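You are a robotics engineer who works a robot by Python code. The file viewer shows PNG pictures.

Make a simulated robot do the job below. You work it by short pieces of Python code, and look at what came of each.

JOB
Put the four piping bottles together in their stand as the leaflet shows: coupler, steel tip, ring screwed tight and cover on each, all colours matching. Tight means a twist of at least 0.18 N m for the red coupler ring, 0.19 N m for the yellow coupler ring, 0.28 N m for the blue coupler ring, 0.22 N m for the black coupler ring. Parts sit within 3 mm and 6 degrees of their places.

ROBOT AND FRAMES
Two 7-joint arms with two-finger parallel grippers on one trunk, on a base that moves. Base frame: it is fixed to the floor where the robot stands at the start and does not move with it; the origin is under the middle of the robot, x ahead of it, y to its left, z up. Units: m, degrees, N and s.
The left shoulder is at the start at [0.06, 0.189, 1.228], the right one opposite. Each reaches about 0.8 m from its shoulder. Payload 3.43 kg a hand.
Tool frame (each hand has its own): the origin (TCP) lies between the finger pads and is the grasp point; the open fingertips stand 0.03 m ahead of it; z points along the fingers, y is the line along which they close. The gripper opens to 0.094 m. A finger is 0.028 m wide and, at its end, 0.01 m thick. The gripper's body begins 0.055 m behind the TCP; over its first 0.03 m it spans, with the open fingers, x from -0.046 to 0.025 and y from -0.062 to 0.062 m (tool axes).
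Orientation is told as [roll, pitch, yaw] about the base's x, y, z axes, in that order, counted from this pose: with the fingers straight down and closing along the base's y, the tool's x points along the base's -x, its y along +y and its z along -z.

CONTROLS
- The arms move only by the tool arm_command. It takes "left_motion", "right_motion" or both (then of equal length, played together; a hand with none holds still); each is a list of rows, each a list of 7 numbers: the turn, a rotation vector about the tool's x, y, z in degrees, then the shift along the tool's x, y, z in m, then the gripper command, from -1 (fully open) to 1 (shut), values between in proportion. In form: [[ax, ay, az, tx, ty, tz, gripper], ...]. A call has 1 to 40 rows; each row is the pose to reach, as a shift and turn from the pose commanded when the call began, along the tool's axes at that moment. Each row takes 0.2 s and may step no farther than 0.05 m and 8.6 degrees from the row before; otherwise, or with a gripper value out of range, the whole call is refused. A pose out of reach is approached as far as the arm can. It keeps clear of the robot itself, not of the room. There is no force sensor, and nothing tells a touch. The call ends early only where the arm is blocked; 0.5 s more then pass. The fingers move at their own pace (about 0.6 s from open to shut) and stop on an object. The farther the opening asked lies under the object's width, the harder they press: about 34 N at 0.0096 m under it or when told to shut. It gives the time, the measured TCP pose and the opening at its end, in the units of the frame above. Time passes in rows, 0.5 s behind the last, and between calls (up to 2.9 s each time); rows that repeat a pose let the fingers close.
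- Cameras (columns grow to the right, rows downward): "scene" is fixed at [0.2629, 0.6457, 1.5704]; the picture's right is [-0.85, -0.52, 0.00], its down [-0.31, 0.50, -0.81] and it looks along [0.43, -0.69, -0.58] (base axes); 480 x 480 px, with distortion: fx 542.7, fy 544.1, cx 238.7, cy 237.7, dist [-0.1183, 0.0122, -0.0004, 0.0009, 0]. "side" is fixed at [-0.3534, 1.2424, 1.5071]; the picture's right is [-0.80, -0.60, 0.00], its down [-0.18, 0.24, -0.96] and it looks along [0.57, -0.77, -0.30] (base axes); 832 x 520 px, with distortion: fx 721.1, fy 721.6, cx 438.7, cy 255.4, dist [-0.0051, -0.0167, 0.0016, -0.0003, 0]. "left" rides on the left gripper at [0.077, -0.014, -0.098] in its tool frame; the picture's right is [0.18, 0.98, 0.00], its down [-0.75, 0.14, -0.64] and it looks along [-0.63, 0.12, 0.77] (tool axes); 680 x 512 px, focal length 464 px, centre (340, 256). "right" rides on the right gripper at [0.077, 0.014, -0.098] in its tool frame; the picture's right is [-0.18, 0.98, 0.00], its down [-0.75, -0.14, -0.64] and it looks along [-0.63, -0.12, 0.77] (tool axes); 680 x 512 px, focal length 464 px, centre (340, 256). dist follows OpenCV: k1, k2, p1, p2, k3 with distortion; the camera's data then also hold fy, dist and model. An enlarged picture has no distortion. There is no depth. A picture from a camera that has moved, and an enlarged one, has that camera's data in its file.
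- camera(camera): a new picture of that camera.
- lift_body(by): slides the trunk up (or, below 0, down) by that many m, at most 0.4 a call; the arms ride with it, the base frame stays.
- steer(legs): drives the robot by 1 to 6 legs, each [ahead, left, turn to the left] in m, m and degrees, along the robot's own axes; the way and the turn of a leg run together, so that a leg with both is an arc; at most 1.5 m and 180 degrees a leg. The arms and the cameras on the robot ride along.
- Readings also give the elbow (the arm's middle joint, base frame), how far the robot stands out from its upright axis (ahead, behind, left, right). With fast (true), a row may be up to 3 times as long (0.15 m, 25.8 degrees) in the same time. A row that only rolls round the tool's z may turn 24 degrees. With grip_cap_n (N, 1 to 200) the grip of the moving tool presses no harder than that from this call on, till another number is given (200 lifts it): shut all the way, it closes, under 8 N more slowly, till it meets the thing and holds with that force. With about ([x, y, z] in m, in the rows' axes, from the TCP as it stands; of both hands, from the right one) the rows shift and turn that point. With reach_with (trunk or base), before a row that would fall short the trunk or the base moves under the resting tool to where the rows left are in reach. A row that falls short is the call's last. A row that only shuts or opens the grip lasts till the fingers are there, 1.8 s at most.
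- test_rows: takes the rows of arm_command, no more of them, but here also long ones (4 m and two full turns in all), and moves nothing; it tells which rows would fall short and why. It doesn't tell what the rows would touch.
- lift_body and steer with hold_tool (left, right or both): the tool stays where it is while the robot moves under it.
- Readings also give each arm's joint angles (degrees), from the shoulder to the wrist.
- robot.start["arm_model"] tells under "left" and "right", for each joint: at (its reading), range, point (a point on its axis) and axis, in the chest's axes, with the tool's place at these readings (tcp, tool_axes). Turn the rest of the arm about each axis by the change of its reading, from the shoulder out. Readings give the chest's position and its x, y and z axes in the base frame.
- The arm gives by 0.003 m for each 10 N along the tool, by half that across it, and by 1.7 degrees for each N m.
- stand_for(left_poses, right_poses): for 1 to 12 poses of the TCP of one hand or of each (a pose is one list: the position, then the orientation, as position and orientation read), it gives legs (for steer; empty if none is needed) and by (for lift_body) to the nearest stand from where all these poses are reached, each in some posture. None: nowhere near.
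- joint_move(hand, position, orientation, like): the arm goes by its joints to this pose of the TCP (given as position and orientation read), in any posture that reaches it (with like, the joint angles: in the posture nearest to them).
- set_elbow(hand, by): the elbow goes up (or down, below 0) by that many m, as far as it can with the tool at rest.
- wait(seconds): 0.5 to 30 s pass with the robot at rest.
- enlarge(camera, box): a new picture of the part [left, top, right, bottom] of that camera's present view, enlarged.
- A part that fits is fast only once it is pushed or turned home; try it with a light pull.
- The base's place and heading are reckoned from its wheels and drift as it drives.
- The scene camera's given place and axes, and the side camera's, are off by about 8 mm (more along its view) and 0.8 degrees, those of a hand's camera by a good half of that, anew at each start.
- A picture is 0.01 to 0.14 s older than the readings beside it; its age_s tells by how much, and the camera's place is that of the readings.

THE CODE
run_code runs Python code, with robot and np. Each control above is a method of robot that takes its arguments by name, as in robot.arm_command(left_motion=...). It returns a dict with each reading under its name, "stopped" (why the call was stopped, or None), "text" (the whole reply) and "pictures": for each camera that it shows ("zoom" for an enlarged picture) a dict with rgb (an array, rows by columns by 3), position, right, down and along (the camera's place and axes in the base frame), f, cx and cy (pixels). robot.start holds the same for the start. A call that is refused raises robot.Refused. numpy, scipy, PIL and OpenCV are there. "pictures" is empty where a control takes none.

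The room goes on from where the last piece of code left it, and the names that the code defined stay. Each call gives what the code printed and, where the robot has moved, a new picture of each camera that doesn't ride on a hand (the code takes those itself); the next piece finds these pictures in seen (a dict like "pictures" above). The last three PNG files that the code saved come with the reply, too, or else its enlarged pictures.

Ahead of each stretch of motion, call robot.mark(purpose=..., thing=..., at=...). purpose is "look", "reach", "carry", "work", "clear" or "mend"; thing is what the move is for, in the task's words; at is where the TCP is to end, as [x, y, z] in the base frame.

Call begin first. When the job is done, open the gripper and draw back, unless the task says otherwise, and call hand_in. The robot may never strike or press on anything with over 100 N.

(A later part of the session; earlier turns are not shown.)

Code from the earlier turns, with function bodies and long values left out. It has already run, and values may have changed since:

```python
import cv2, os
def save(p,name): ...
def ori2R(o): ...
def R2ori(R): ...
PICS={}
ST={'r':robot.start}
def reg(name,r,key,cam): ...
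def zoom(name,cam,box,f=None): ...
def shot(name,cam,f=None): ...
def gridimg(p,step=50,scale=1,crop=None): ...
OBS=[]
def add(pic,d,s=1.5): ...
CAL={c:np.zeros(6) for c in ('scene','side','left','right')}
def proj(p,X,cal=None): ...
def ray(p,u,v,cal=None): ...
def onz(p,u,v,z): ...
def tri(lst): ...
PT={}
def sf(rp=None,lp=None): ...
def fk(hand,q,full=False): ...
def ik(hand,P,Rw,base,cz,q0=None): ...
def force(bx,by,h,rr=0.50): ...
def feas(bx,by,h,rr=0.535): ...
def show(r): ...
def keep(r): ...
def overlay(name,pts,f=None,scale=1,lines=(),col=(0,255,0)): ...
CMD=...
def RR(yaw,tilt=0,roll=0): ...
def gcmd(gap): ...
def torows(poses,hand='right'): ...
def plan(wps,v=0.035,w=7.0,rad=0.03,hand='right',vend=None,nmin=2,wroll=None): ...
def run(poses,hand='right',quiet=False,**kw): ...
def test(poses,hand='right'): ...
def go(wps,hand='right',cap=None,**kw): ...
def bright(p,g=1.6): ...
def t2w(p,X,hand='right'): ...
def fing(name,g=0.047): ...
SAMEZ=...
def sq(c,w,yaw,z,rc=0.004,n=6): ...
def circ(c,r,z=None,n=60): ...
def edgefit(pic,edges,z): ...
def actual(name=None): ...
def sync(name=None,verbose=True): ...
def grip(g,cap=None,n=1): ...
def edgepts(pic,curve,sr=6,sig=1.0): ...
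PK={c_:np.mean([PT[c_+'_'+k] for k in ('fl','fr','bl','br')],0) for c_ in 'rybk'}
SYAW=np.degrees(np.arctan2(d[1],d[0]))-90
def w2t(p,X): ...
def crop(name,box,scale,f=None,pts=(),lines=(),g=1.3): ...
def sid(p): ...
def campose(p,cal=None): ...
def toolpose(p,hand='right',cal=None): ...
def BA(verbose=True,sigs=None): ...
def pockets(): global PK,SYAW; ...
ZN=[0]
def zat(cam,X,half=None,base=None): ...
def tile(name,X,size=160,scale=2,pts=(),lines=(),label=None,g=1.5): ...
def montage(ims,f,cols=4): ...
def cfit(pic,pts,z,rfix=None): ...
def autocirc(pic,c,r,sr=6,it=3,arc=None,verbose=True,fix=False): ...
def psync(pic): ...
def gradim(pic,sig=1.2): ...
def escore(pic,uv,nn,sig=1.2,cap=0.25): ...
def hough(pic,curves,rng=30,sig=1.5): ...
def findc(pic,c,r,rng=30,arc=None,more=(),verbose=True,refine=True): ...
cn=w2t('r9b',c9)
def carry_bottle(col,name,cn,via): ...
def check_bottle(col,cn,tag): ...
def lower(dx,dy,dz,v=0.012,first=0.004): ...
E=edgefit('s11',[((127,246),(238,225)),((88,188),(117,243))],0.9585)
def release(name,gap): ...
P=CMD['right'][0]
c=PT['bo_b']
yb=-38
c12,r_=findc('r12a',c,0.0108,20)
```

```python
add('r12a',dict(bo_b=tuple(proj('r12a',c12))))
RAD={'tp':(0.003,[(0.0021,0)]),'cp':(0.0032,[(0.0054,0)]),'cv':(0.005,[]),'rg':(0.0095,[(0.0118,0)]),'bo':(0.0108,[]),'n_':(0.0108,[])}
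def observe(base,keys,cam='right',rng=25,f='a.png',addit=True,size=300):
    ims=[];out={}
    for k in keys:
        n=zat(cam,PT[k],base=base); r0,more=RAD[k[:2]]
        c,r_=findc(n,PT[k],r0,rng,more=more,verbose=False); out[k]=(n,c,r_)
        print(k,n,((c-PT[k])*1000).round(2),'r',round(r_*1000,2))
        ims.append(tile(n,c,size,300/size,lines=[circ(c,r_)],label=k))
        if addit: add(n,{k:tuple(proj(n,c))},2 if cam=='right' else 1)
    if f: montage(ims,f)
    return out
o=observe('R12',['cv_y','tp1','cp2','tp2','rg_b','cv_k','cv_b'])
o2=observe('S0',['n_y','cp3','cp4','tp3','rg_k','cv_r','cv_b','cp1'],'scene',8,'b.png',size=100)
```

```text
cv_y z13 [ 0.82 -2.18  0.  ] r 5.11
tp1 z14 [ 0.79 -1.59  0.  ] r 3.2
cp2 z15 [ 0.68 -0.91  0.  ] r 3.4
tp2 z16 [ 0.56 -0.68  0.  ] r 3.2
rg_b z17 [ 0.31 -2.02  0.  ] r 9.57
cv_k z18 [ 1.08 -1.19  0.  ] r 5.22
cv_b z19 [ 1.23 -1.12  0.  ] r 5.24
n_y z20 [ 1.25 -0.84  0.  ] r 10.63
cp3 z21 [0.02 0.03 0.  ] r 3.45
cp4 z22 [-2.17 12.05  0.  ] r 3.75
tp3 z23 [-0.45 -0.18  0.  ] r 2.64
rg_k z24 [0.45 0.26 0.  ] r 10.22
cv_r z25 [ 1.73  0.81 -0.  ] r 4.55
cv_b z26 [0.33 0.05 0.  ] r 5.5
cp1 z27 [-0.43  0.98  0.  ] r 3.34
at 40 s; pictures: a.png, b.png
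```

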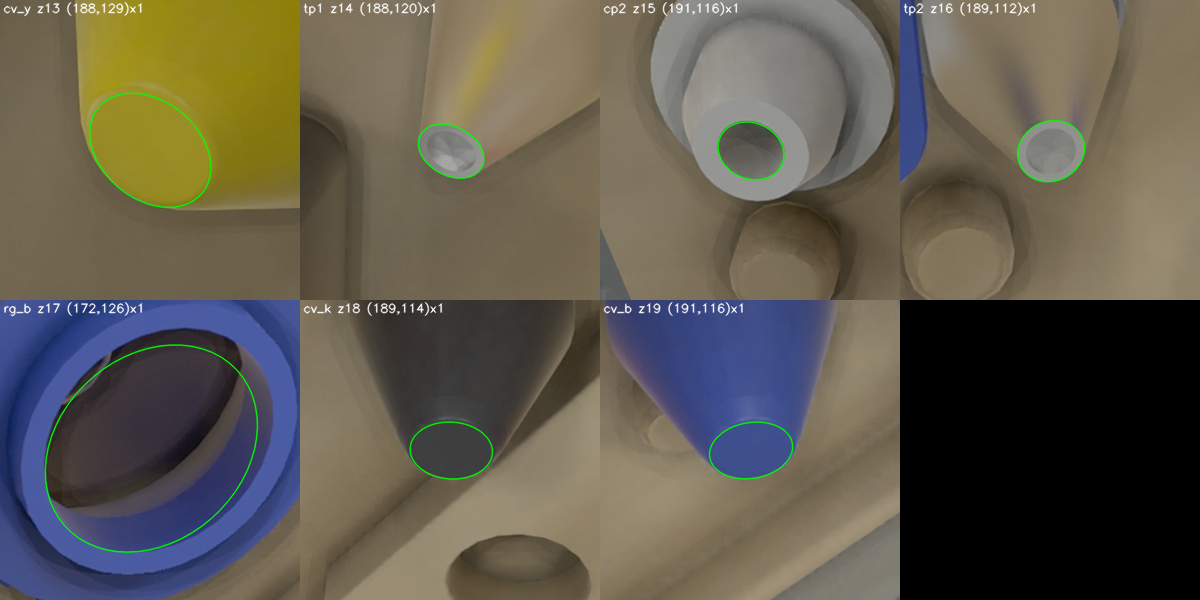

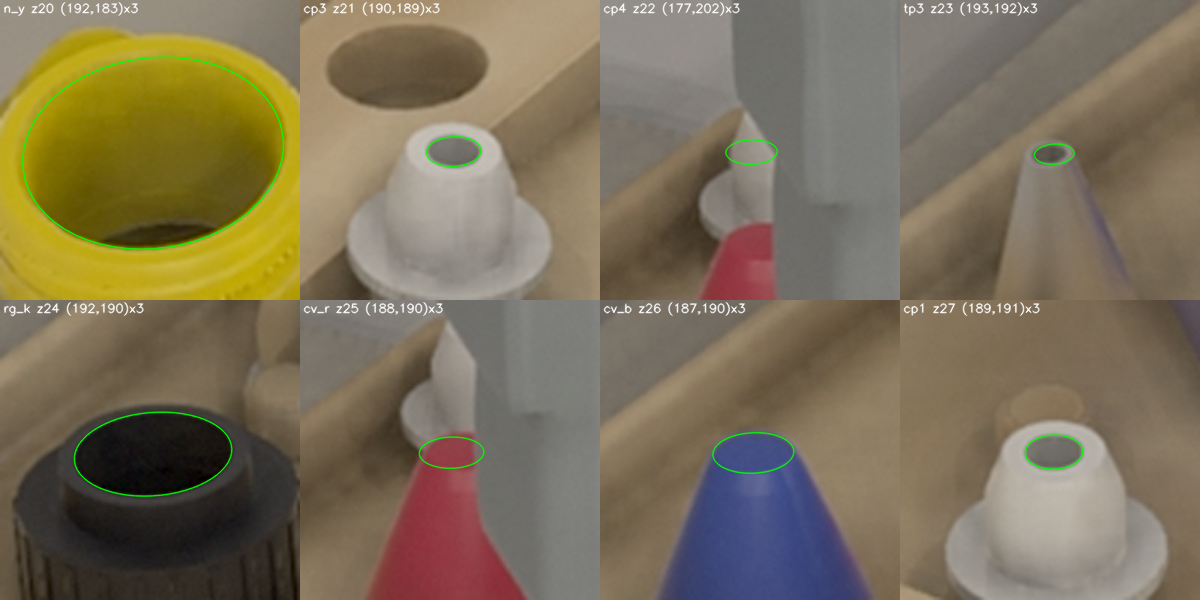

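```python
def drop(*pics): OBS[:]=[o for o in OBS if o[0] not in pics]
drop('z22','z25','z17','z23')
RAD.update({'tp':(0.0032,[(0.0022,0)]),'cp':(0.0034,[(0.0056,0)]),'cv':(0.0052,[]),'rg':(0.0102,[(0.0123,0)])})
for n in ('z17','z8'):
    c,r_=findc(n,PT['rg_b'],0.0102,25,more=[(0.0123,0)]); add(n,dict(rg_b=tuple(proj(n,c))),2)
SIGS=(0.0007,0.0007)
BA(1)
def report(keys=None):
    for k in PT:
        if (keys is None and (k[1]!='_' or k[0]=='n')) or (keys and k in keys): print(k,PT[k],[round(float(np.linalg.norm(proj(o[0],PT[k])-o[2:4])),1) for o in OBS if o[1]==k])
report(); pockets(); print(PK)
```

```text
z17 c [ 0.8712 -0.1284  0.8868] r mm 10.3 rms 0.017 90
z8 c [ 0.8708 -0.1279  0.8868] r mm 10.28 rms 0.018 90
cost 46.3
scene [-0.23 -0.48 -0.59] [12.19  6.61  1.4 ]
side [-0.06 -0.65 -0.47] [10.69  1.48 -9.67]
right [-0.28  0.03  0.29] [ 3.29 -2.11  1.35]
[0.4848 0.0547 1.3668] [0.01 0.   0.01] [0.04 0.23 0.05]
[0.5268 0.3143 1.121 ] [-0.    0.01 -0.  ] [-0.52 -0.3  -0.83]
[0.5304 0.3177 1.0793] [0. 0. 0.] [ 0.    0.29 -0.03]
[0.538  0.2313 1.0744] [-0. -0. -0.] [ 0.52 -0.21  0.48]
[ 0.7338 -0.3944  1.2115] [ 0.01 -0.01 -0.02] [ 0.08  0.12 -0.14]
[ 0.7371 -0.1228  1.1473] [ 0.01  0.01 -0.02] [-0.34  0.44 -0.32]
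[ 0.7538 -0.3816  1.0674] [ 0.   -0.01 -0.  ] [ 0.52 -0.03  0.8 ]
[ 0.7671 -0.214   1.1468] [-0. -0.  0.] [-0.16 -0.54  0.02]
tip [0.0139 0.0473 0.0298]
bo_b [ 0.7869 -0.1811  0.9744] [0.7, 0.8, 0.9, 0.6, 0.1]
bo_r [ 0.8178 -0.3358  0.9745] [0.7, 2.4, 0.9, 0.5, 0.6]
bo_y [ 0.8431 -0.2415  0.9745] [1.3, 0.7, 2.5, 1.0, 0.3, 0.6]
cp1 [ 0.7799 -0.1072  0.8889] [0.9, 0.3, 0.6, 1.0]
cp2 [ 0.7869 -0.2691  0.8888] [1.0, 0.2, 0.2, 0.6, 0.1, 0.5]
cp3 [ 0.8934 -0.1764  0.8891] [1.3, 1.2, 0.4, 0.2]
cv_b [ 0.9658 -0.2654  0.9013] [0.3, 0.3, 1.1, 0.2, 0.9, 0.4]
cv_y [ 0.7101 -0.2679  0.9012] [1.1, 1.3, 0.5, 0.5]
rg_b [ 0.8707 -0.1276  0.8867] [0.4, 0.4, 1.7, 1.0, 0.6]
rg_k [ 0.9696 -0.1668  0.8865] [0.2, 0.7, 0.9, 0.6]
rg_r [ 0.7166 -0.1502  0.8867] [1.0, 0.9, 1.0]
rg_y [ 0.7028 -0.2064  0.8866] [0.8, 0.7, 0.6]
sp1 [0.7293 0.0673 0.859 ] [23.1]
sp2 [ 0.5858 -0.0132  0.8895] []
tp1 [ 0.7415 -0.3192  0.8988] [0.6, 0.9, 1.1, 0.6]
tp2 [ 0.8508 -0.1863  0.8986] [1.4, 0.4, 0.3, 0.5, 0.3]
tp3 [ 0.9826 -0.2183  0.8988] [1.2, 0.4, 0.3]
bo_k [ 0.7206 -0.3809  0.9743] [0.9, 1.0]
cv_r [ 0.9642 -0.3382  0.9012] [0.5, 0.7, 0.5]
h2 [ 0.9269 -0.2873  0.8744] [0.1, 0.2]
h3 [ 0.9249 -0.2075  0.8744] [0.1, 0.2]
h4 [ 0.9225 -0.1277  0.8744] [0.2, 0.2]
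cp4 [ 0.9969 -0.3903  0.8888] [0.6, 0.4, 0.9]
tp4 [ 0.8531 -0.3913  0.8992] [1.7, 0.7, 1.2, 0.5]
hb6 [0.606  0.3076 1.0268] [1.0, 0.8, 0.3]
cv_k [ 0.8873 -0.3287  0.9011] [1.3, 0.3, 0.3, 1.1]
n_r [0.6078 0.3105 0.9865] [0.1, 0.6, 0.5]
n_y [0.6157 0.2246 0.9855] [0.3, 0.3]
{'r': array([0.607 , 0.3094, 0.9082]), 'y': array([0.6155, 0.225 , 0.9083]), 'b': array([0.6241, 0.1408, 0.9082]), 'k': array([0.6323, 0.0569, 0.9083])}
at 40 s; pictures: none, as the robot has not moved
```

```python
def pick_bottle(key,hover,yaw,tag):
    psync(hover); c=PT[key]
    go([((c[0],c[1],1.02),RR(yaw),None),((c[0],c[1],0.968),None,None)],v=0.03)
    grip(1.0,cap=20)
    actual(tag); zoom(tag+'b','right',[250,190,410,310])
    c9,r_=findc(tag+'b',c,0.0108); cn=w2t(tag+'b',c9); print('in tool',cn*1000); return cn
cn=pick_bottle('bo_b','R12',-38.2,'R13')
assert abs(ST['r']['right_finger_gap']-0.0455)<0.002 and abs(cn[0])<0.004
P=CMD['right'][0]
carry_bottle('b','blue bottle',cn,[((P[0],P[1],1.05),None,None),((0.70,-0.01,1.06),RR(-12),None)])
foot=check_bottle('b',cn,'R14')
```

```text
sync [ 1.92  0.28 -1.06] [ 0.08 -0.05  0.28]
t 41.7 cmd [ 0.7869 -0.1811  0.968 ] [  0.    0.  -38.2] err mm [-0.1 -0.  -0.8] deg [-0.08  0.06 -0.1 ] gap 0.0704 q [86.7, 40.3, 34.3, 90.5, 0.0, 14.8, 32.0] cz 1.2961
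t 42.8 cmd [ 0.7869 -0.1811  0.968 ] [  0.    0.  -38.2] err mm [ 0.3  0.4 -0.8] deg [-0.11  0.34 -0.1 ] gap 0.0453 q [86.6, 40.5, 34.1, 90.3, -0.7, 15.3, 33.0] cz 1.2961
R13b c [ 0.7866 -0.1783  0.9744] r mm 10.83 rms 0.05 76
in tool [ 0.5934  0.252  -6.9165]
t 46.0 cmd [0.6247 0.1406 1.0193] [0.  0.  5.7] err mm [-2.6  1.3  1.9] deg [-0.09 -0.11  0.18] gap 0.0453 q [26.0, 28.8, 34.7, 99.4, -0.6, 17.1, 49.3] cz 1.2962
R14c c [0.6229 0.1436 1.0277] r mm 10.82 rms 0.061 77
foot-pocket mm [-0.796   2.6298 11.4472]
at 46 s; pictures: scene, side, a.png, b.png, c.png
```

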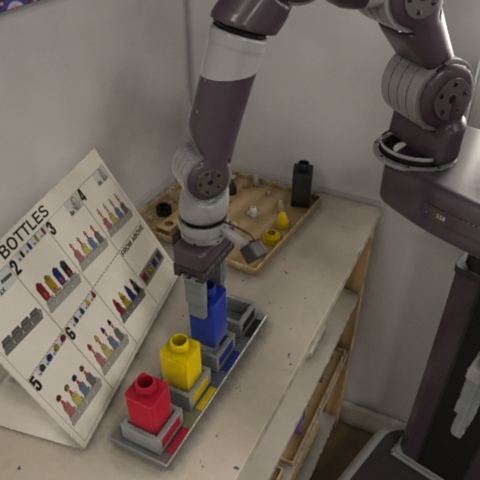

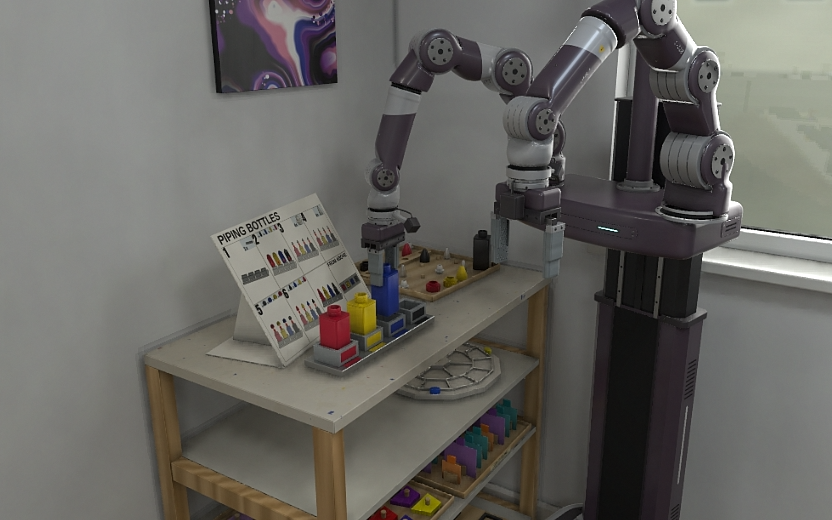

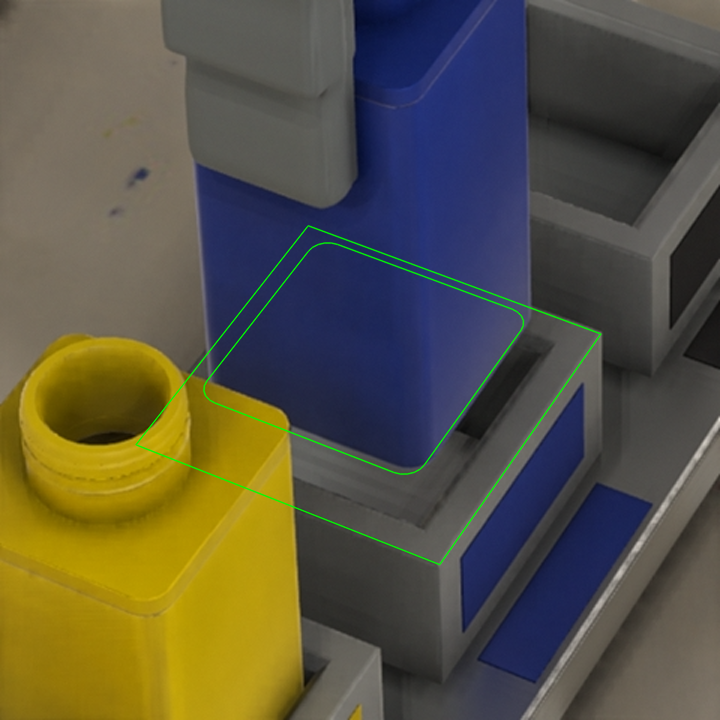

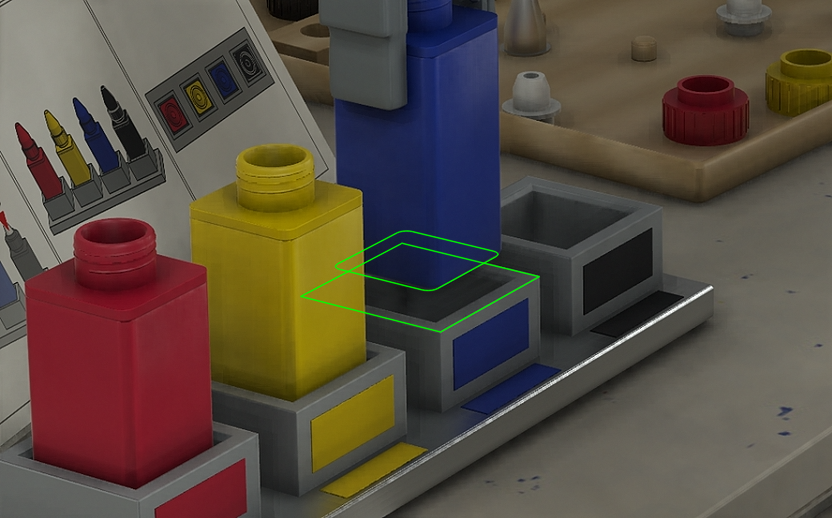

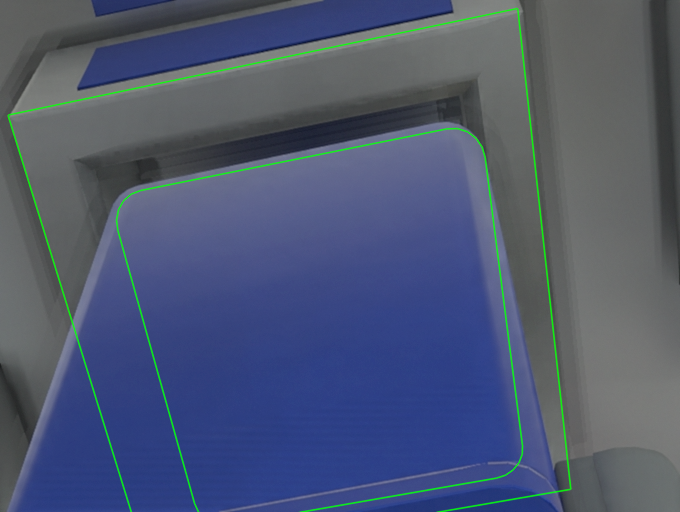

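```python
lower(0.0012,-0.002,0.0425)
actual('R15'); zoom('R15c','right',[250,190,410,310]); c,r_=findc('R15c',t2w('R15c',cn),0.0108,8); print(w2t('R15c',c)*1000,(c-PK['b'])*1000)
assert abs(w2t('R15c',c)[0]-cn[0])<0.0007 and c[2]<0.988
release('blue bottle',0.066)
zoom('R15d','right',[250,190,410,310]); c,r_=findc('R15d',c,0.0108,20); add('R15d',dict(n_b=tuple(proj('R15d',c))),2); PT['n_b']=c
P=CMD['right'][0]; c=PT['bo_k']; yb=24
robot.mark(purpose='reach',thing='black bottle',at=[float(c[0]),float(c[1]),0.968])
go([((P[0],P[1],1.06),None,None),((0.70,-0.13,1.075),RR(15),None),((c[0],c[1],1.05),RR(yb),gcmd(0.07))],v=0.04,rad=0.05)
actual('R16'); shot('tmp','right','a.png')
zoom('r16a','right',[230,40,450,206]); c16,r_=findc('r16a',c,0.0108,20)
save(bright(overlay('r16a',[],None,lines=[sq(c16,0.045,yb,c16[2]-0.016),circ(c16,r_)]),2),'b.png')
```

```text
t 47.4 cmd [0.6259 0.1386 0.9768] [0.  0.  5.7] err mm [-1.2  0.5  0.5] deg [ 0.12 -0.19  0.08] gap 0.0454 q [26.6, 35.3, 36.9, 95.5, -0.6, 12.0, 48.8] cz 1.2963
R15c c [0.6243 0.1402 0.9854] r mm 10.84 rms 0.07 77
[ 0.5612  0.2176 -6.9163] [ 0.2206 -0.609  77.1133]
t 48.0 cmd [0.6259 0.1386 0.9768] [0.  0.  5.7] err mm [-2.2  2.1 -0.9] deg [-0.43  0.26 -0.02] gap 0.0667 q [26.6, 35.7, 36.8, 95.2, 0.0, 12.6, 48.2] cz 1.2961
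R15d c [0.6233 0.1404 0.9854] r mm 10.8 rms 0.076 86
t 52.5 cmd [ 0.7206 -0.3809  1.05  ] [ 0.  0. 24.] err mm [ 0.9 -0.6  1.3] deg [0.14 0.17 0.1 ] gap 0.0695 q [119.1, 29.9, 30.1, 93.6, 0.1, 26.6, -62.7] cz 1.2962
r16a c [ 0.7196 -0.378   0.9743] r mm 10.88 rms 0.12 90
at 53 s; pictures: scene, side, a.png, b.png
```

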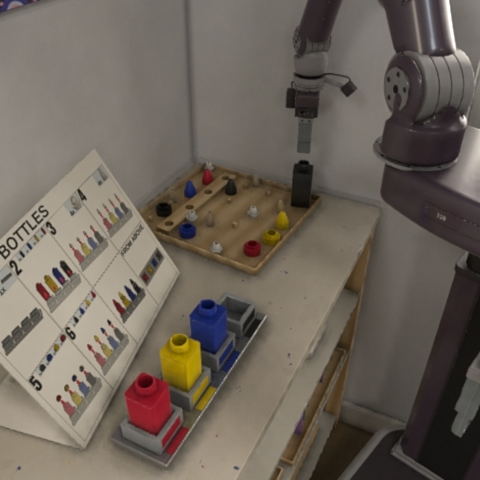

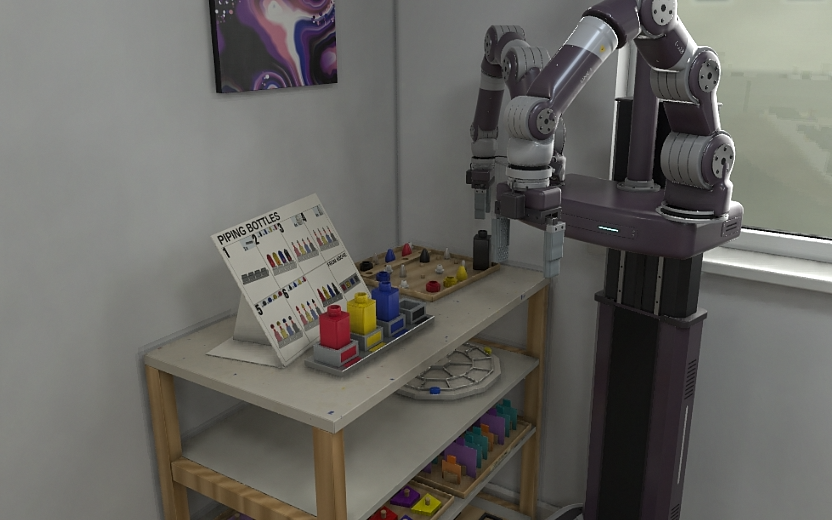

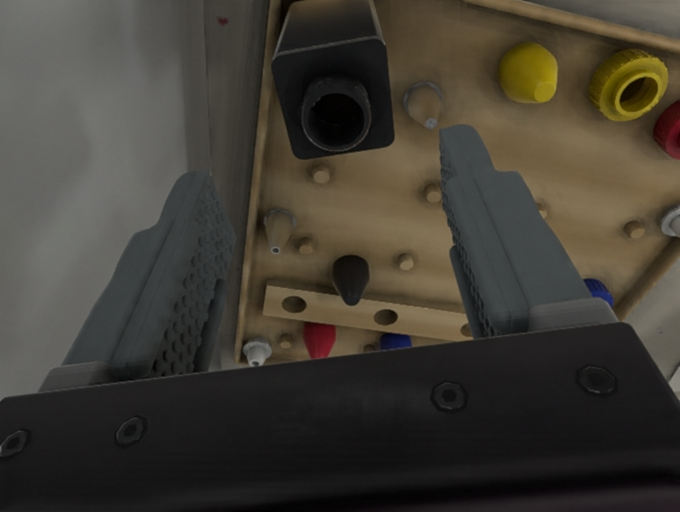

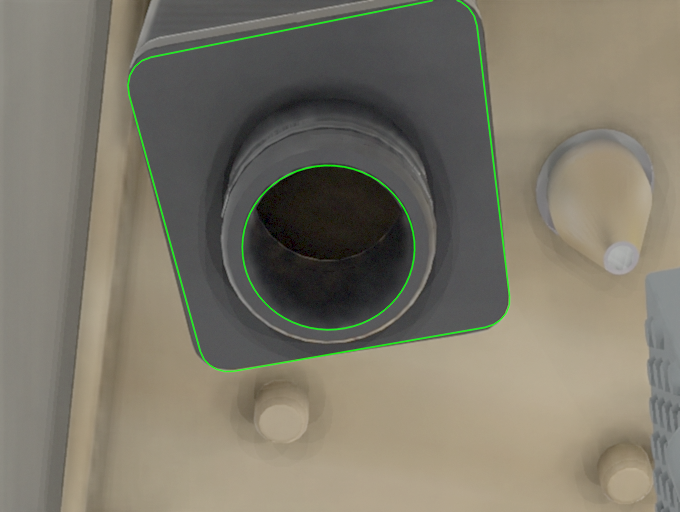

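```python
add('r16a',dict(bo_k=tuple(proj('r16a',c16))))
o=observe('R16',['cv_y','tp1','tp4','cv_k','cp4','rg_y'],rng=35)
o2=observe('S0',['n_b','cp4','cv_r','cv_k','rg_r','rg_y','rg_b','cv_y'],'scene',8,'b.png',size=130)
SAMEZ.append(['n_r','n_y','n_b','n_k'])
BA(1); report()
```

```text
cv_y z30 [0.07 2.2  0.  ] r 5.28
tp1 z31 [-0.16  1.27  0.  ] r 3.2
tp4 z32 [-0.53  1.29  0.  ] r 3.19
cv_k z33 [-0.27  1.52  0.  ] r 5.37
cp4 z34 [-0.75  1.71  0.  ] r 3.43
rg_y z35 [0.07 1.29 0.  ] r 10.29
n_b z36 [ 0.84 -0.32  0.  ] r 10.65
cp4 z37 [0.17 0.26 0.  ] r 3.25
cv_r z38 [ 0.46 -0.65  0.  ] r 5.41
cv_k z39 [ 0.15 -0.32  0.  ] r 5.37
rg_r z40 [-0.03  0.47  0.  ] r 10.22
rg_y z41 [-0.21  0.28  0.  ] r 10.29
rg_b z42 [-0.25  0.58  0.  ] r 10.2
cv_y z43 [0.06 0.02 0.  ] r 5.34
cost 52.0
scene [-0.24 -0.49 -0.59] [12.4   6.46  1.33]
side [-0.06 -0.67 -0.46] [11.25  1.74 -9.94]
right [-0.3   0.03  0.27] [ 3.27 -2.12  1.03]
[0.4848 0.0547 1.3668] [0.01 0.   0.01] [-0.02  0.14 -0.03]
[0.5268 0.3143 1.121 ] [ 0.    0.01 -0.  ] [-0.48 -0.33 -1.02]
[0.5304 0.3177 1.0793] [0. 0. 0.] [-0.1   0.09 -0.1 ]
[0.538  0.2313 1.0744] [-0. -0.  0.] [ 0.54 -0.01  0.48]
[0.5458 0.1468 1.0751] [ 0. -0.  0.] [0.44 0.12 0.37]
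[ 0.647  -0.3982  1.1488] [-0.02 -0.01  0.  ] [-0.06 -1.18  0.2 ]
[ 0.7338 -0.3944  1.2115] [ 0.01 -0.01 -0.02] [ 0.04  0.4  -0.25]
[ 0.7371 -0.1228  1.1473] [ 0.02  0.01 -0.02] [-0.49  0.68 -0.39]
[ 0.7538 -0.3816  1.0674] [ 0.01 -0.01  0.  ] [0.46 0.22 0.73]
[ 0.7671 -0.214   1.1468] [ 0.   -0.    0.01] [-0.21 -0.34 -0.06]
tip [0.014  0.0474 0.0298]
bo_b [ 0.7867 -0.1807  0.9746] [0.6, 0.8, 1.0, 0.5, 0.1]
bo_r [ 0.8176 -0.3356  0.9746] [0.8, 2.4, 0.8, 0.4, 0.6]
bo_y [ 0.8429 -0.2412  0.9747] [1.3, 0.7, 2.6, 1.0, 0.5, 0.7]
cp1 [ 0.7798 -0.1071  0.889 ] [0.9, 0.3, 0.6, 1.0]
cp2 [ 0.7868 -0.2688  0.8889] [1.1, 0.2, 0.1, 0.7, 0.2, 0.6]
cp3 [ 0.8932 -0.1761  0.8893] [1.3, 1.3, 0.4, 0.3]
cv_b [ 0.9656 -0.265   0.9015] [0.2, 0.4, 1.0, 0.2, 0.7, 0.3]
cv_y [ 0.7099 -0.2672  0.9017] [1.1, 0.8, 1.0, 1.8, 1.2, 0.4]
rg_b [ 0.8706 -0.1273  0.8867] [0.5, 0.9, 1.8, 0.9, 0.6, 0.5]
rg_k [ 0.9694 -0.1665  0.8866] [0.2, 0.8, 0.7, 0.5]
rg_r [ 0.7165 -0.1498  0.8867] [1.1, 0.8, 1.4, 0.4]
rg_y [ 0.7027 -0.2062  0.8867] [0.6, 0.7, 0.9, 0.6, 0.4]
sp1 [0.7293 0.0673 0.859 ] [23.0]
sp2 [ 0.5858 -0.0132  0.8895] []
tp1 [ 0.7413 -0.3191  0.8988] [0.8, 1.0, 0.9, 0.6, 0.3]
tp2 [ 0.8506 -0.186   0.8988] [1.4, 0.4, 0.4, 0.3, 0.4]
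tp3 [ 0.9825 -0.2181  0.8989] [1.2, 0.3, 0.4]
bo_k [ 0.7195 -0.3792  0.9747] [2.0, 0.4, 0.2]
cv_r [ 0.964  -0.3379  0.9015] [0.9, 0.9, 0.7, 0.5]
h2 [ 0.9268 -0.2871  0.8746] [0.1, 0.1]
h3 [ 0.9247 -0.2072  0.8746] [0.1, 0.1]
h4 [ 0.9223 -0.1275  0.8746] [0.1, 0.1]
cp4 [ 0.9968 -0.3899  0.8889] [0.6, 0.6, 0.2, 1.1, 0.4]
tp4 [ 0.853  -0.3911  0.8991] [1.8, 0.9, 1.1, 0.5, 1.2]
hb6 [0.6059 0.3076 1.0268] [0.9, 0.7, 0.2]
cv_k [ 0.8871 -0.3284  0.9014] [1.3, 0.2, 0.6, 1.0, 0.0, 0.2]
n_r [0.608  0.3102 0.9861] [0.1, 0.5, 1.0]
n_y [0.6153 0.2249 0.986 ] [0.3, 0.3]
n_b [0.6237 0.1405 0.9859] [0.3, 0.2]
at 53 s; pictures: a.png, b.png
```

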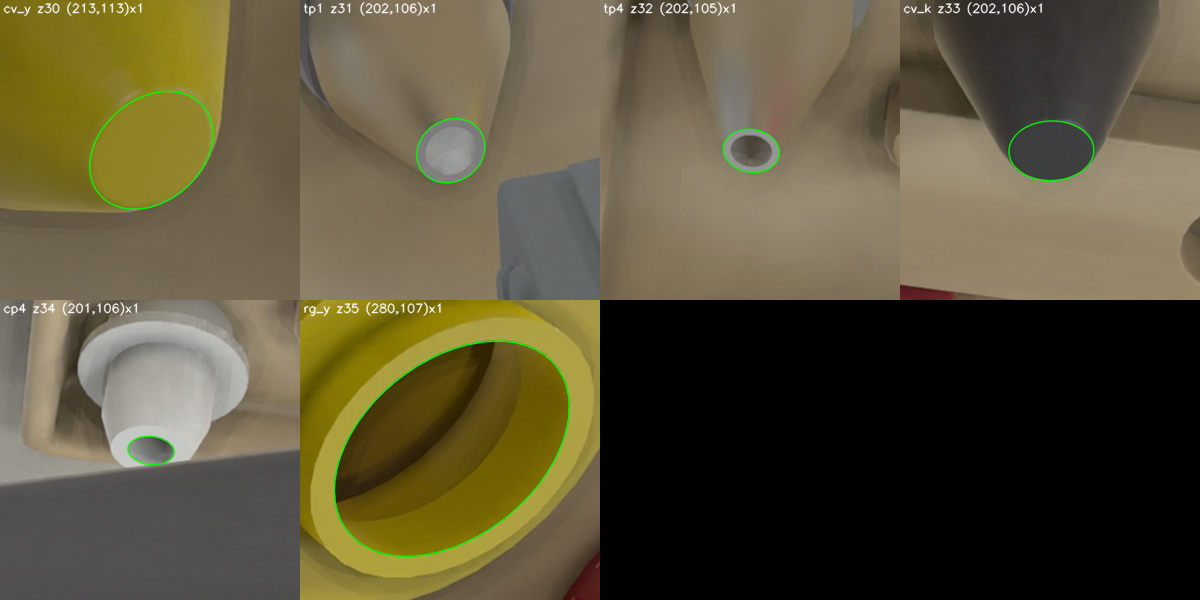

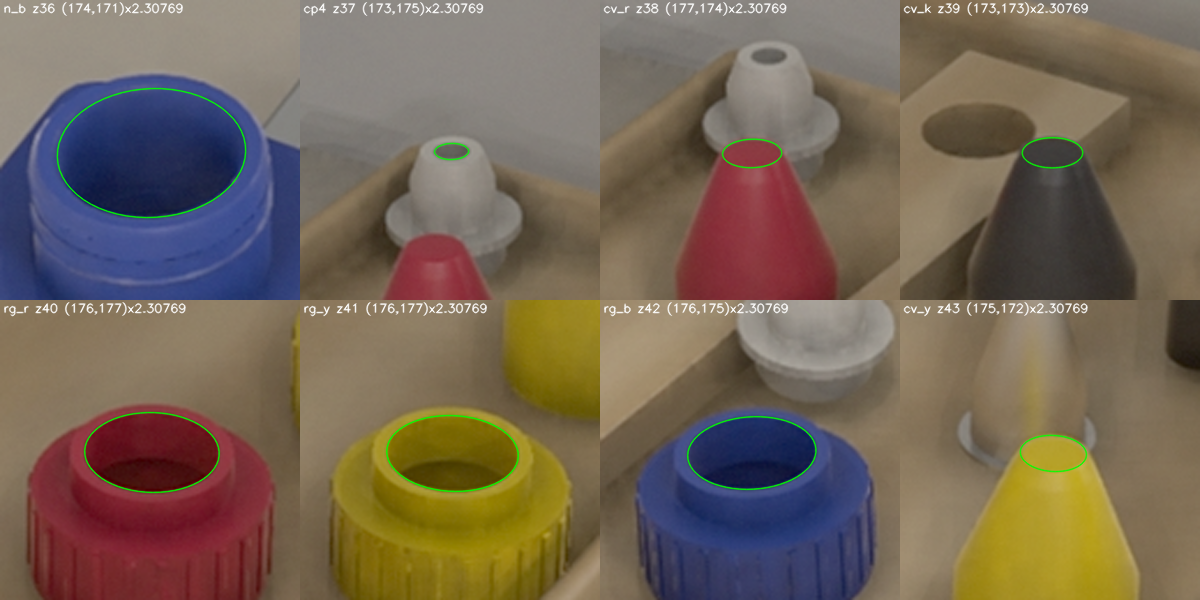

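```python
pockets()
cn=pick_bottle('bo_k','R16',24.2,'R17')
assert abs(ST['r']['right_finger_gap']-0.0455)<0.002 and abs(cn[0])<0.004
P=CMD['right'][0]
carry_bottle('k','black bottle',cn,[((P[0],P[1],1.05),None,None),((0.69,-0.14,1.06),RR(15),None)])
foot=check_bottle('k',cn,'R18')
```

```text
sync [ 1.89 -0.03  0.82] [0.13 0.16 0.11]
t 54.0 cmd [ 0.7195 -0.3792  0.968 ] [ 0.   0.  24.2] err mm [-2.4  0.7  0. ] deg [ 0.14  0.17 -0.1 ] gap 0.0695 q [119.1, 41.3, 34.0, 87.5, 0.1, 17.4, -62.9] cz 1.2962
t 55.1 cmd [ 0.7195 -0.3792  0.968 ] [ 0.   0.  24.2] err mm [-2.2  1.5 -1.3] deg [-0.12  0.27 -0.1 ] gap 0.0455 q [119.1, 41.1, 34.1, 87.7, -0.6, 17.2, -62.1] cz 1.2962
R17b c [ 0.7202 -0.3779  0.9747] r mm 10.8 rms 0.107 87
in tool [-2.3373 -1.8698 -5.6999]
t 59.7 cmd [0.6298 0.0585 1.0205] [0.  0.  5.7] err mm [-3.3 -0.2 -2.9] deg [-0.03  0.3   0.27] gap 0.0455 q [36.7, 20.9, 41.5, 109.3, 1.4, 8.4, 36.4] cz 1.2951
R18c c [0.6301 0.0572 1.0252] r mm 10.8 rms 0.116 84
foot-pocket mm [-2.7064  0.3095  9.021 ]
at 60 s; pictures: scene, side, a.png, b.png, c.png
```

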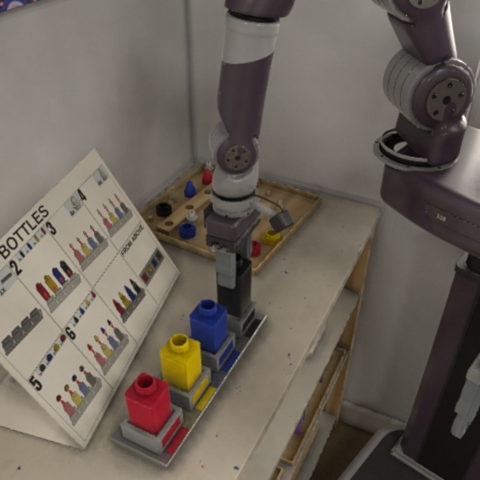

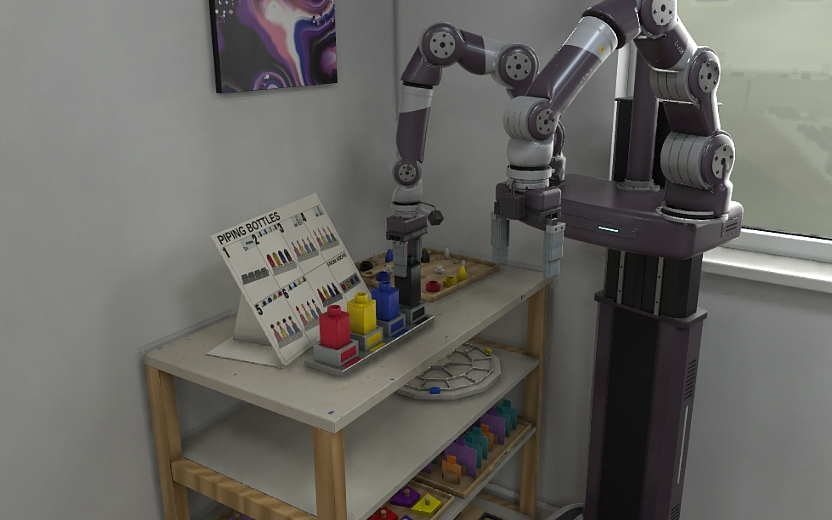

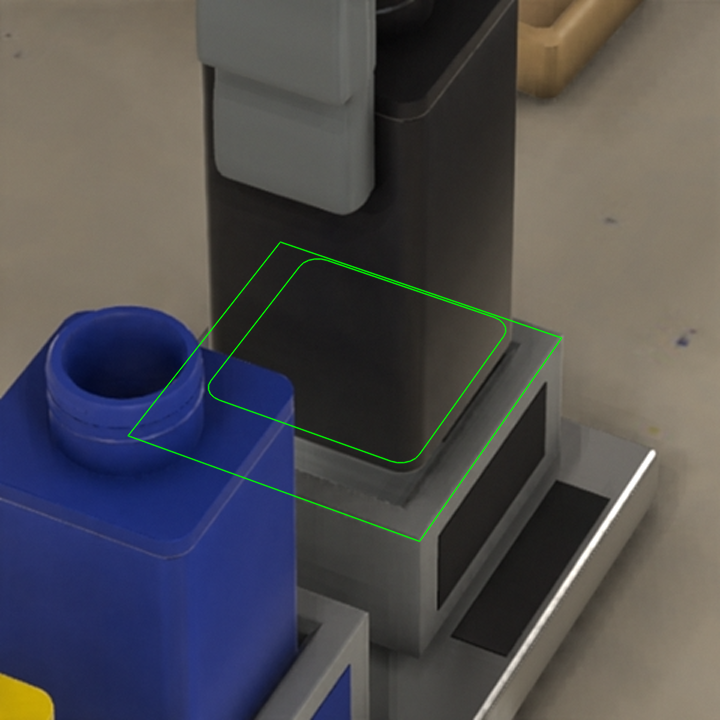

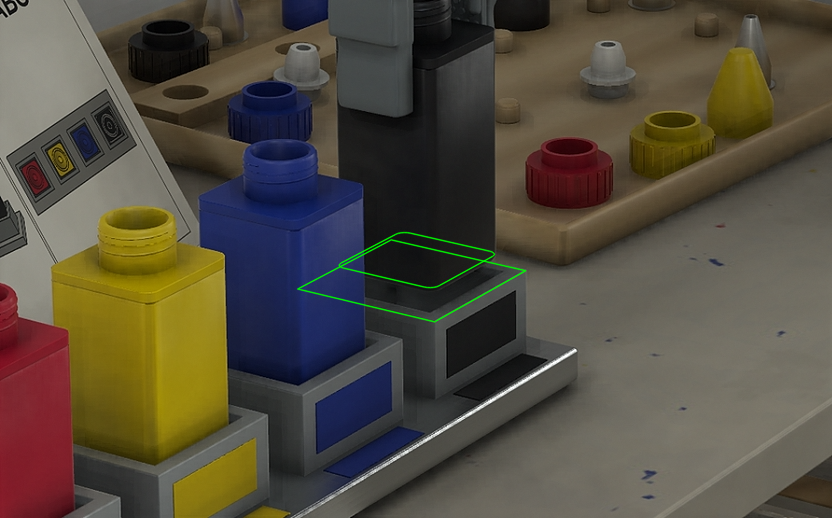

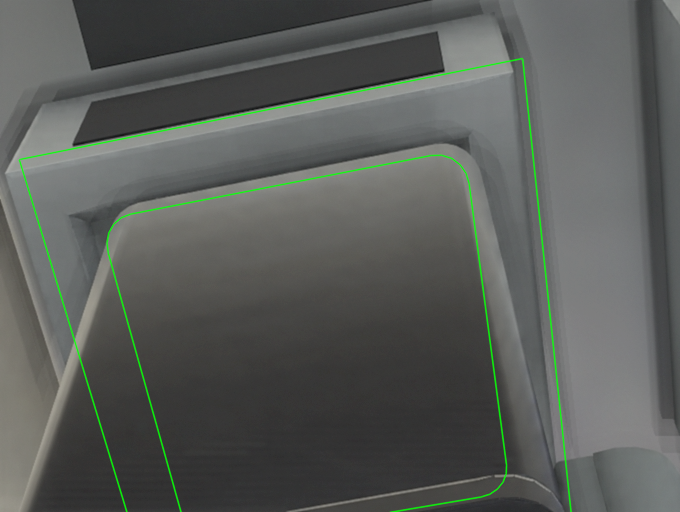

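```python
add('R18a',dict(k_fr=(7,174),k_fl=(512,70)))
n_s='z%d'%(ZN[0]-1); n_d='z%d'%ZN[0]
cb,_=findc(zat('right',PT['n_b'],90,'R18'),PT['n_b'],0.0108,30) if 0 else (None,None)
BA(0); pockets()
print(CAL[sid(PICS['R18a'])][3:]*1000)
c,r_=findc('R18c',t2w('R18c',[-0.001,0.0002,-0.0057]),0.0108,45,more=[(0.0131,0)]); print(w2t('R18c',c)*1000)
foot=c+toolpose('R18')[1]@np.array([0,0,0.108]); print('foot-pocket mm',(foot-PK['k'])*1000)
L=[sq(foot,0.045,SYAW,foot[2]),sq(PK['k'],0.063,SYAW,PK['k'][2],0.0001)]
save(bright(overlay(n_s,[],None,lines=L,scale=1.5),1.6),'a.png');save(bright(overlay('R18c',[],None,lines=[circ(c,r_)]),2),'b.png');save(bright(overlay('R18a',[],None,lines=L),1.3),'c.png')
```

```text
cost 54.0
scene [-0.24 -0.47 -0.6 ] [12.04  6.3   1.04]
side [-0.04 -0.66 -0.47] [ 11.04   2.17 -10.8 ]
right [-0.29  0.03  0.27] [ 3.3  -2.09  0.8 ]
tip [0.014  0.0475 0.0298]
[-0.7836  0.3985 -0.2733]
R18c c [0.6277 0.0596 1.025 ] r mm 10.82 rms 0.097 83
[-0.897   0.0051 -5.6995]
foot-pocket mm [-5.5723  3.3148  9.0048]
at 60 s; pictures: a.png, b.png, c.png
```

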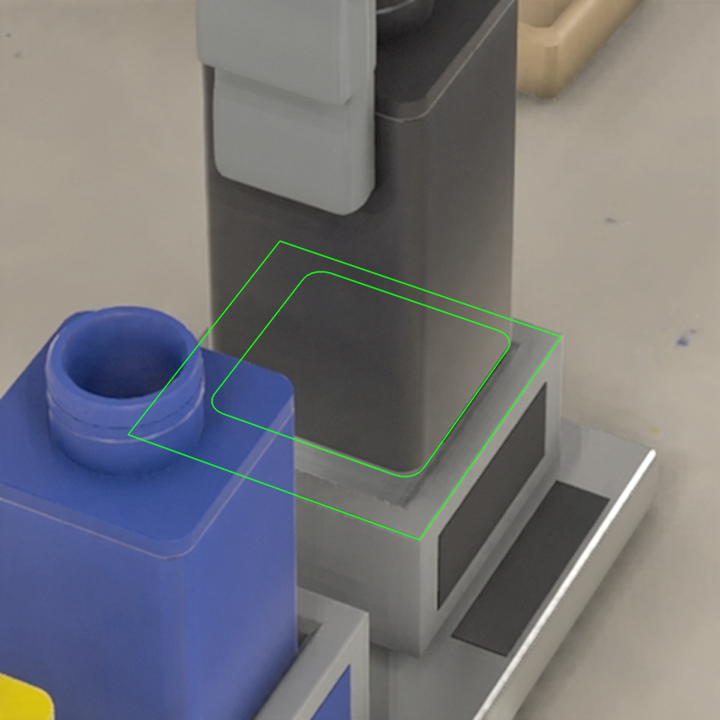

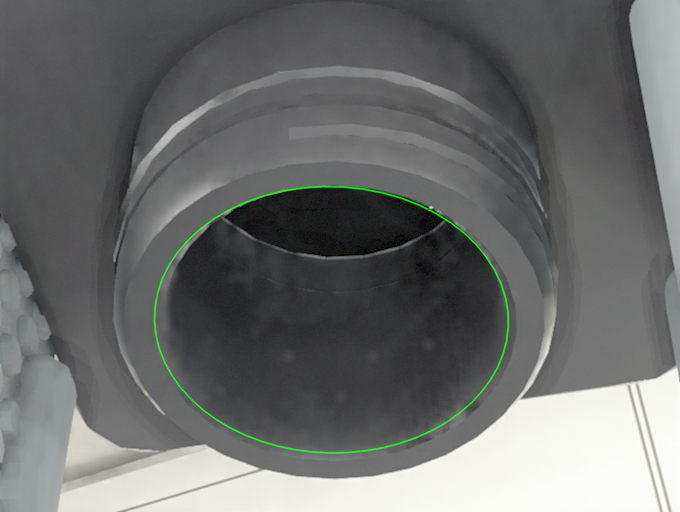

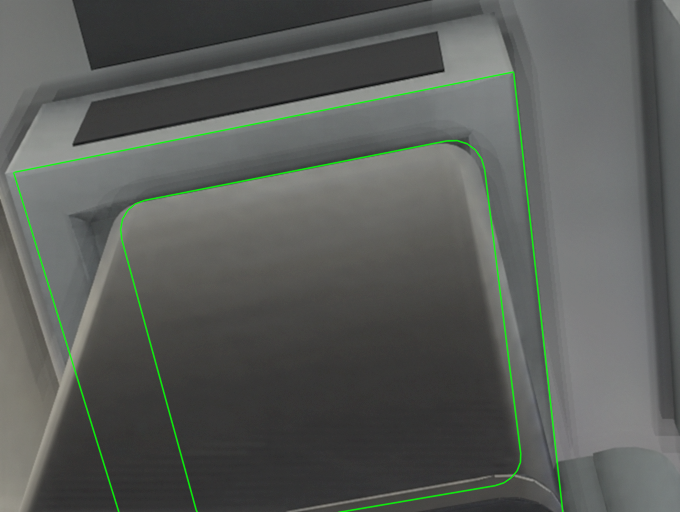

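```python
cn=w2t('R18c',c)
lower(0.0051,-0.0027,0.0402,first=0.002)
actual('R19'); zoom('R19c','right',[250,190,410,310]); c,r_=findc('R19c',t2w('R19c',cn),0.0108,8,more=[(0.0131,0)]); print(w2t('R19c',c)*1000,(c-PK['k'])*1000)
shot('tmp','right','a.png')
# profiles of the small parts, from the side camera
n1=zat('side',(PT['cp2']+PT['tp1']+PT['rg_y'])/3); save(bright(PICS[n1],1.3),'b.png')
```

```text
t 61.2 cmd [0.6349 0.0558 0.9803] [0.  0.  5.7] err mm [-2.8  0.5 -0.8] deg [-0.03  0.3   0.27] gap 0.0455 q [38.0, 27.9, 44.0, 104.1, 2.8, 4.1, 33.8] cz 1.2951
R19c c [0.6326 0.0571 0.9861] r mm 10.78 rms 0.063 90
[-0.8723  0.1721 -5.6993] [-0.1921  0.8666 78.1108]
at 61 s; pictures: scene, side, a.png, b.png
```

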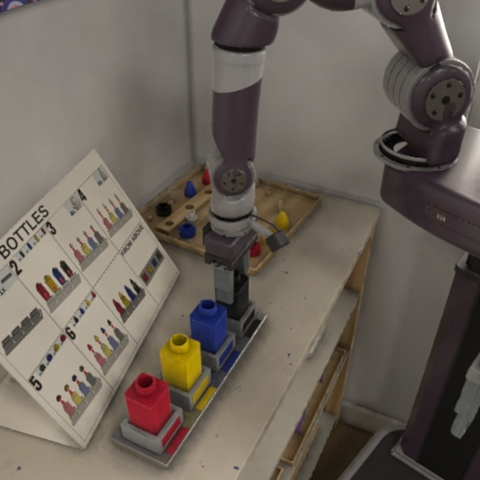

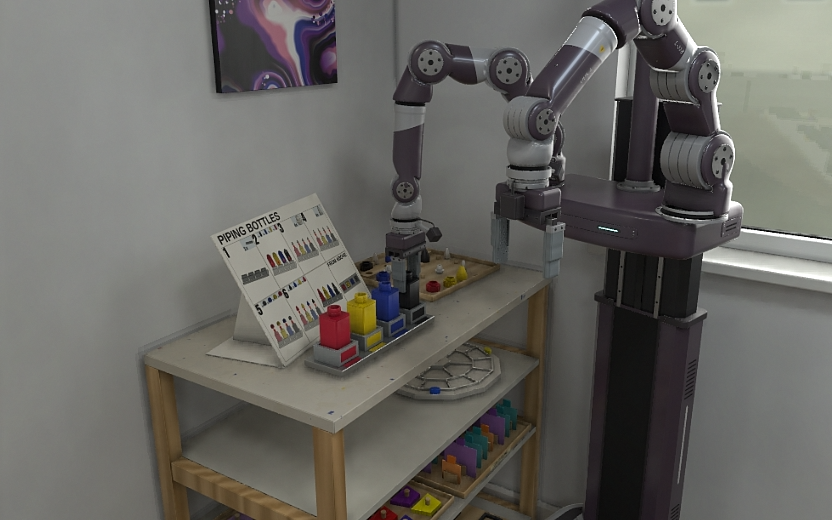

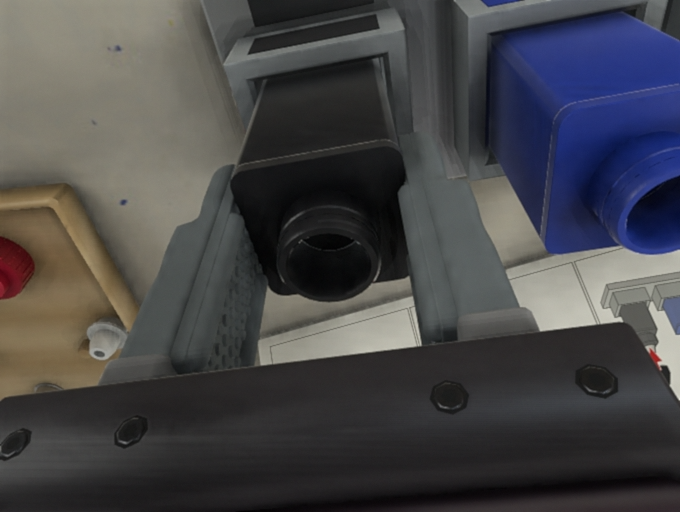

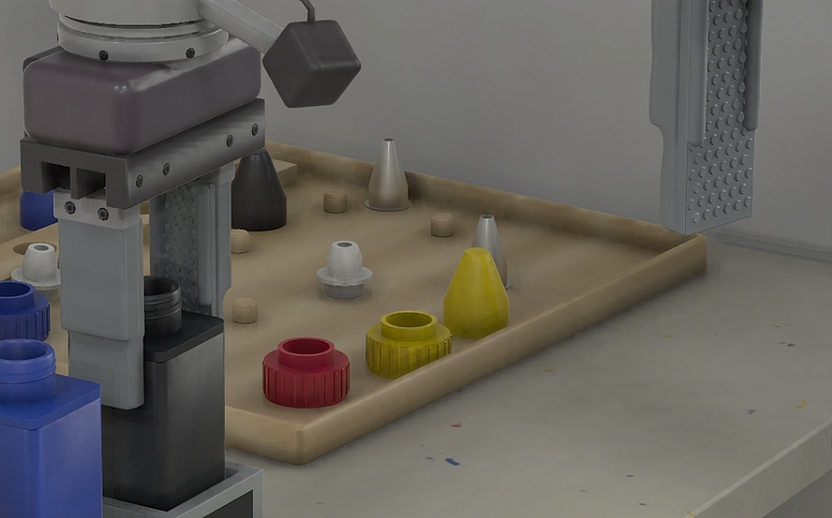

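```python
PROF={'cp':[(5.6,0),(8.2,-7),(8.5,-14),(13,-14),(13,-16),(10,-16),(10,-23)],
      'tp':[(3.2,0),(9.3,-26),(9.5,-32),(11.3,-32),(11.3,-33)],
      'rg':[(12.3,0),(12.3,-6),(18,-6),(18,-20.5)],
      'cv':[(5.2,0),(14.5,-26),(14.5,-35.5)]}
def rings(c,t,R=None):
    out=[]
    for r,z in PROF[t]:
        L=circ([0,0,0],r/1000,z/1000)
        out.append((L if R is None else L@R.T)+np.array(c))
    return out
def prof(name,c,t):
    # radial/height coordinates of pixel -> draw a grid in the vertical plane through the axis
    p=PICS[name]; R,o=campose(p); d=c-o; s=np.array([-d[1],d[0],0]); s/=np.linalg.norm(s)
    xs=np.arange(-22,22,0.1)/1000; zs=np.arange(8,-44,-0.1)/1000
    X=c+xs[None,:,None]*(-s)+zs[:,None,None]*np.array([0,0,1.]); uv=proj(p,X.reshape(-1,3)).reshape(len(zs),len(xs),2).astype(np.float32)
    im=cv2.remap(bright(p,1.6),uv[...,0],uv[...,1],cv2.INTER_CUBIC).copy()
    for k in range(-20,21,5): cv2.line(im,(220+10*k,0),(220+10*k,8),(0,255,0),1); cv2.line(im,(220+10*k,512),(220+10*k,520),(0,255,0),1)
    for k in range(0,44,5): cv2.line(im,(0,80+10*k),(8,80+10*k),(0,255,0),1); cv2.putText(im,str(k),(10,84+10*k),cv2.FONT_HERSHEY_SIMPLEX,0.35,(0,255,0),1)
    return im
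montage([prof(n1,PT[k],k[:2]) for k in ('cp2','tp4','rg_r','cv_y')],'a.png')
montage([tile(n1,PT[k]-[0,0,0.015],110,4,lines=rings(PT[k],k[:2])) for k in ('cp2','tp4','rg_r','cv_y')],'b.png')
montage([tile('r4a',PT['cp2'],200,2,lines=rings(PT['cp2'],'cp')),tile('r12a',PT['tp2']-[0,0,.015],200,2,lines=rings(PT['tp2'],'tp')),tile('r3e',PT['rg_y'],200,2,lines=rings(PT['rg_y'],'rg')),tile('z34',PT['cp4']-[0,0,.01],300,1.33,lines=rings(PT['cp4'],'cp'))],'c.png')
```

```text
at 61 s; pictures: a.png, b.png, c.png
```

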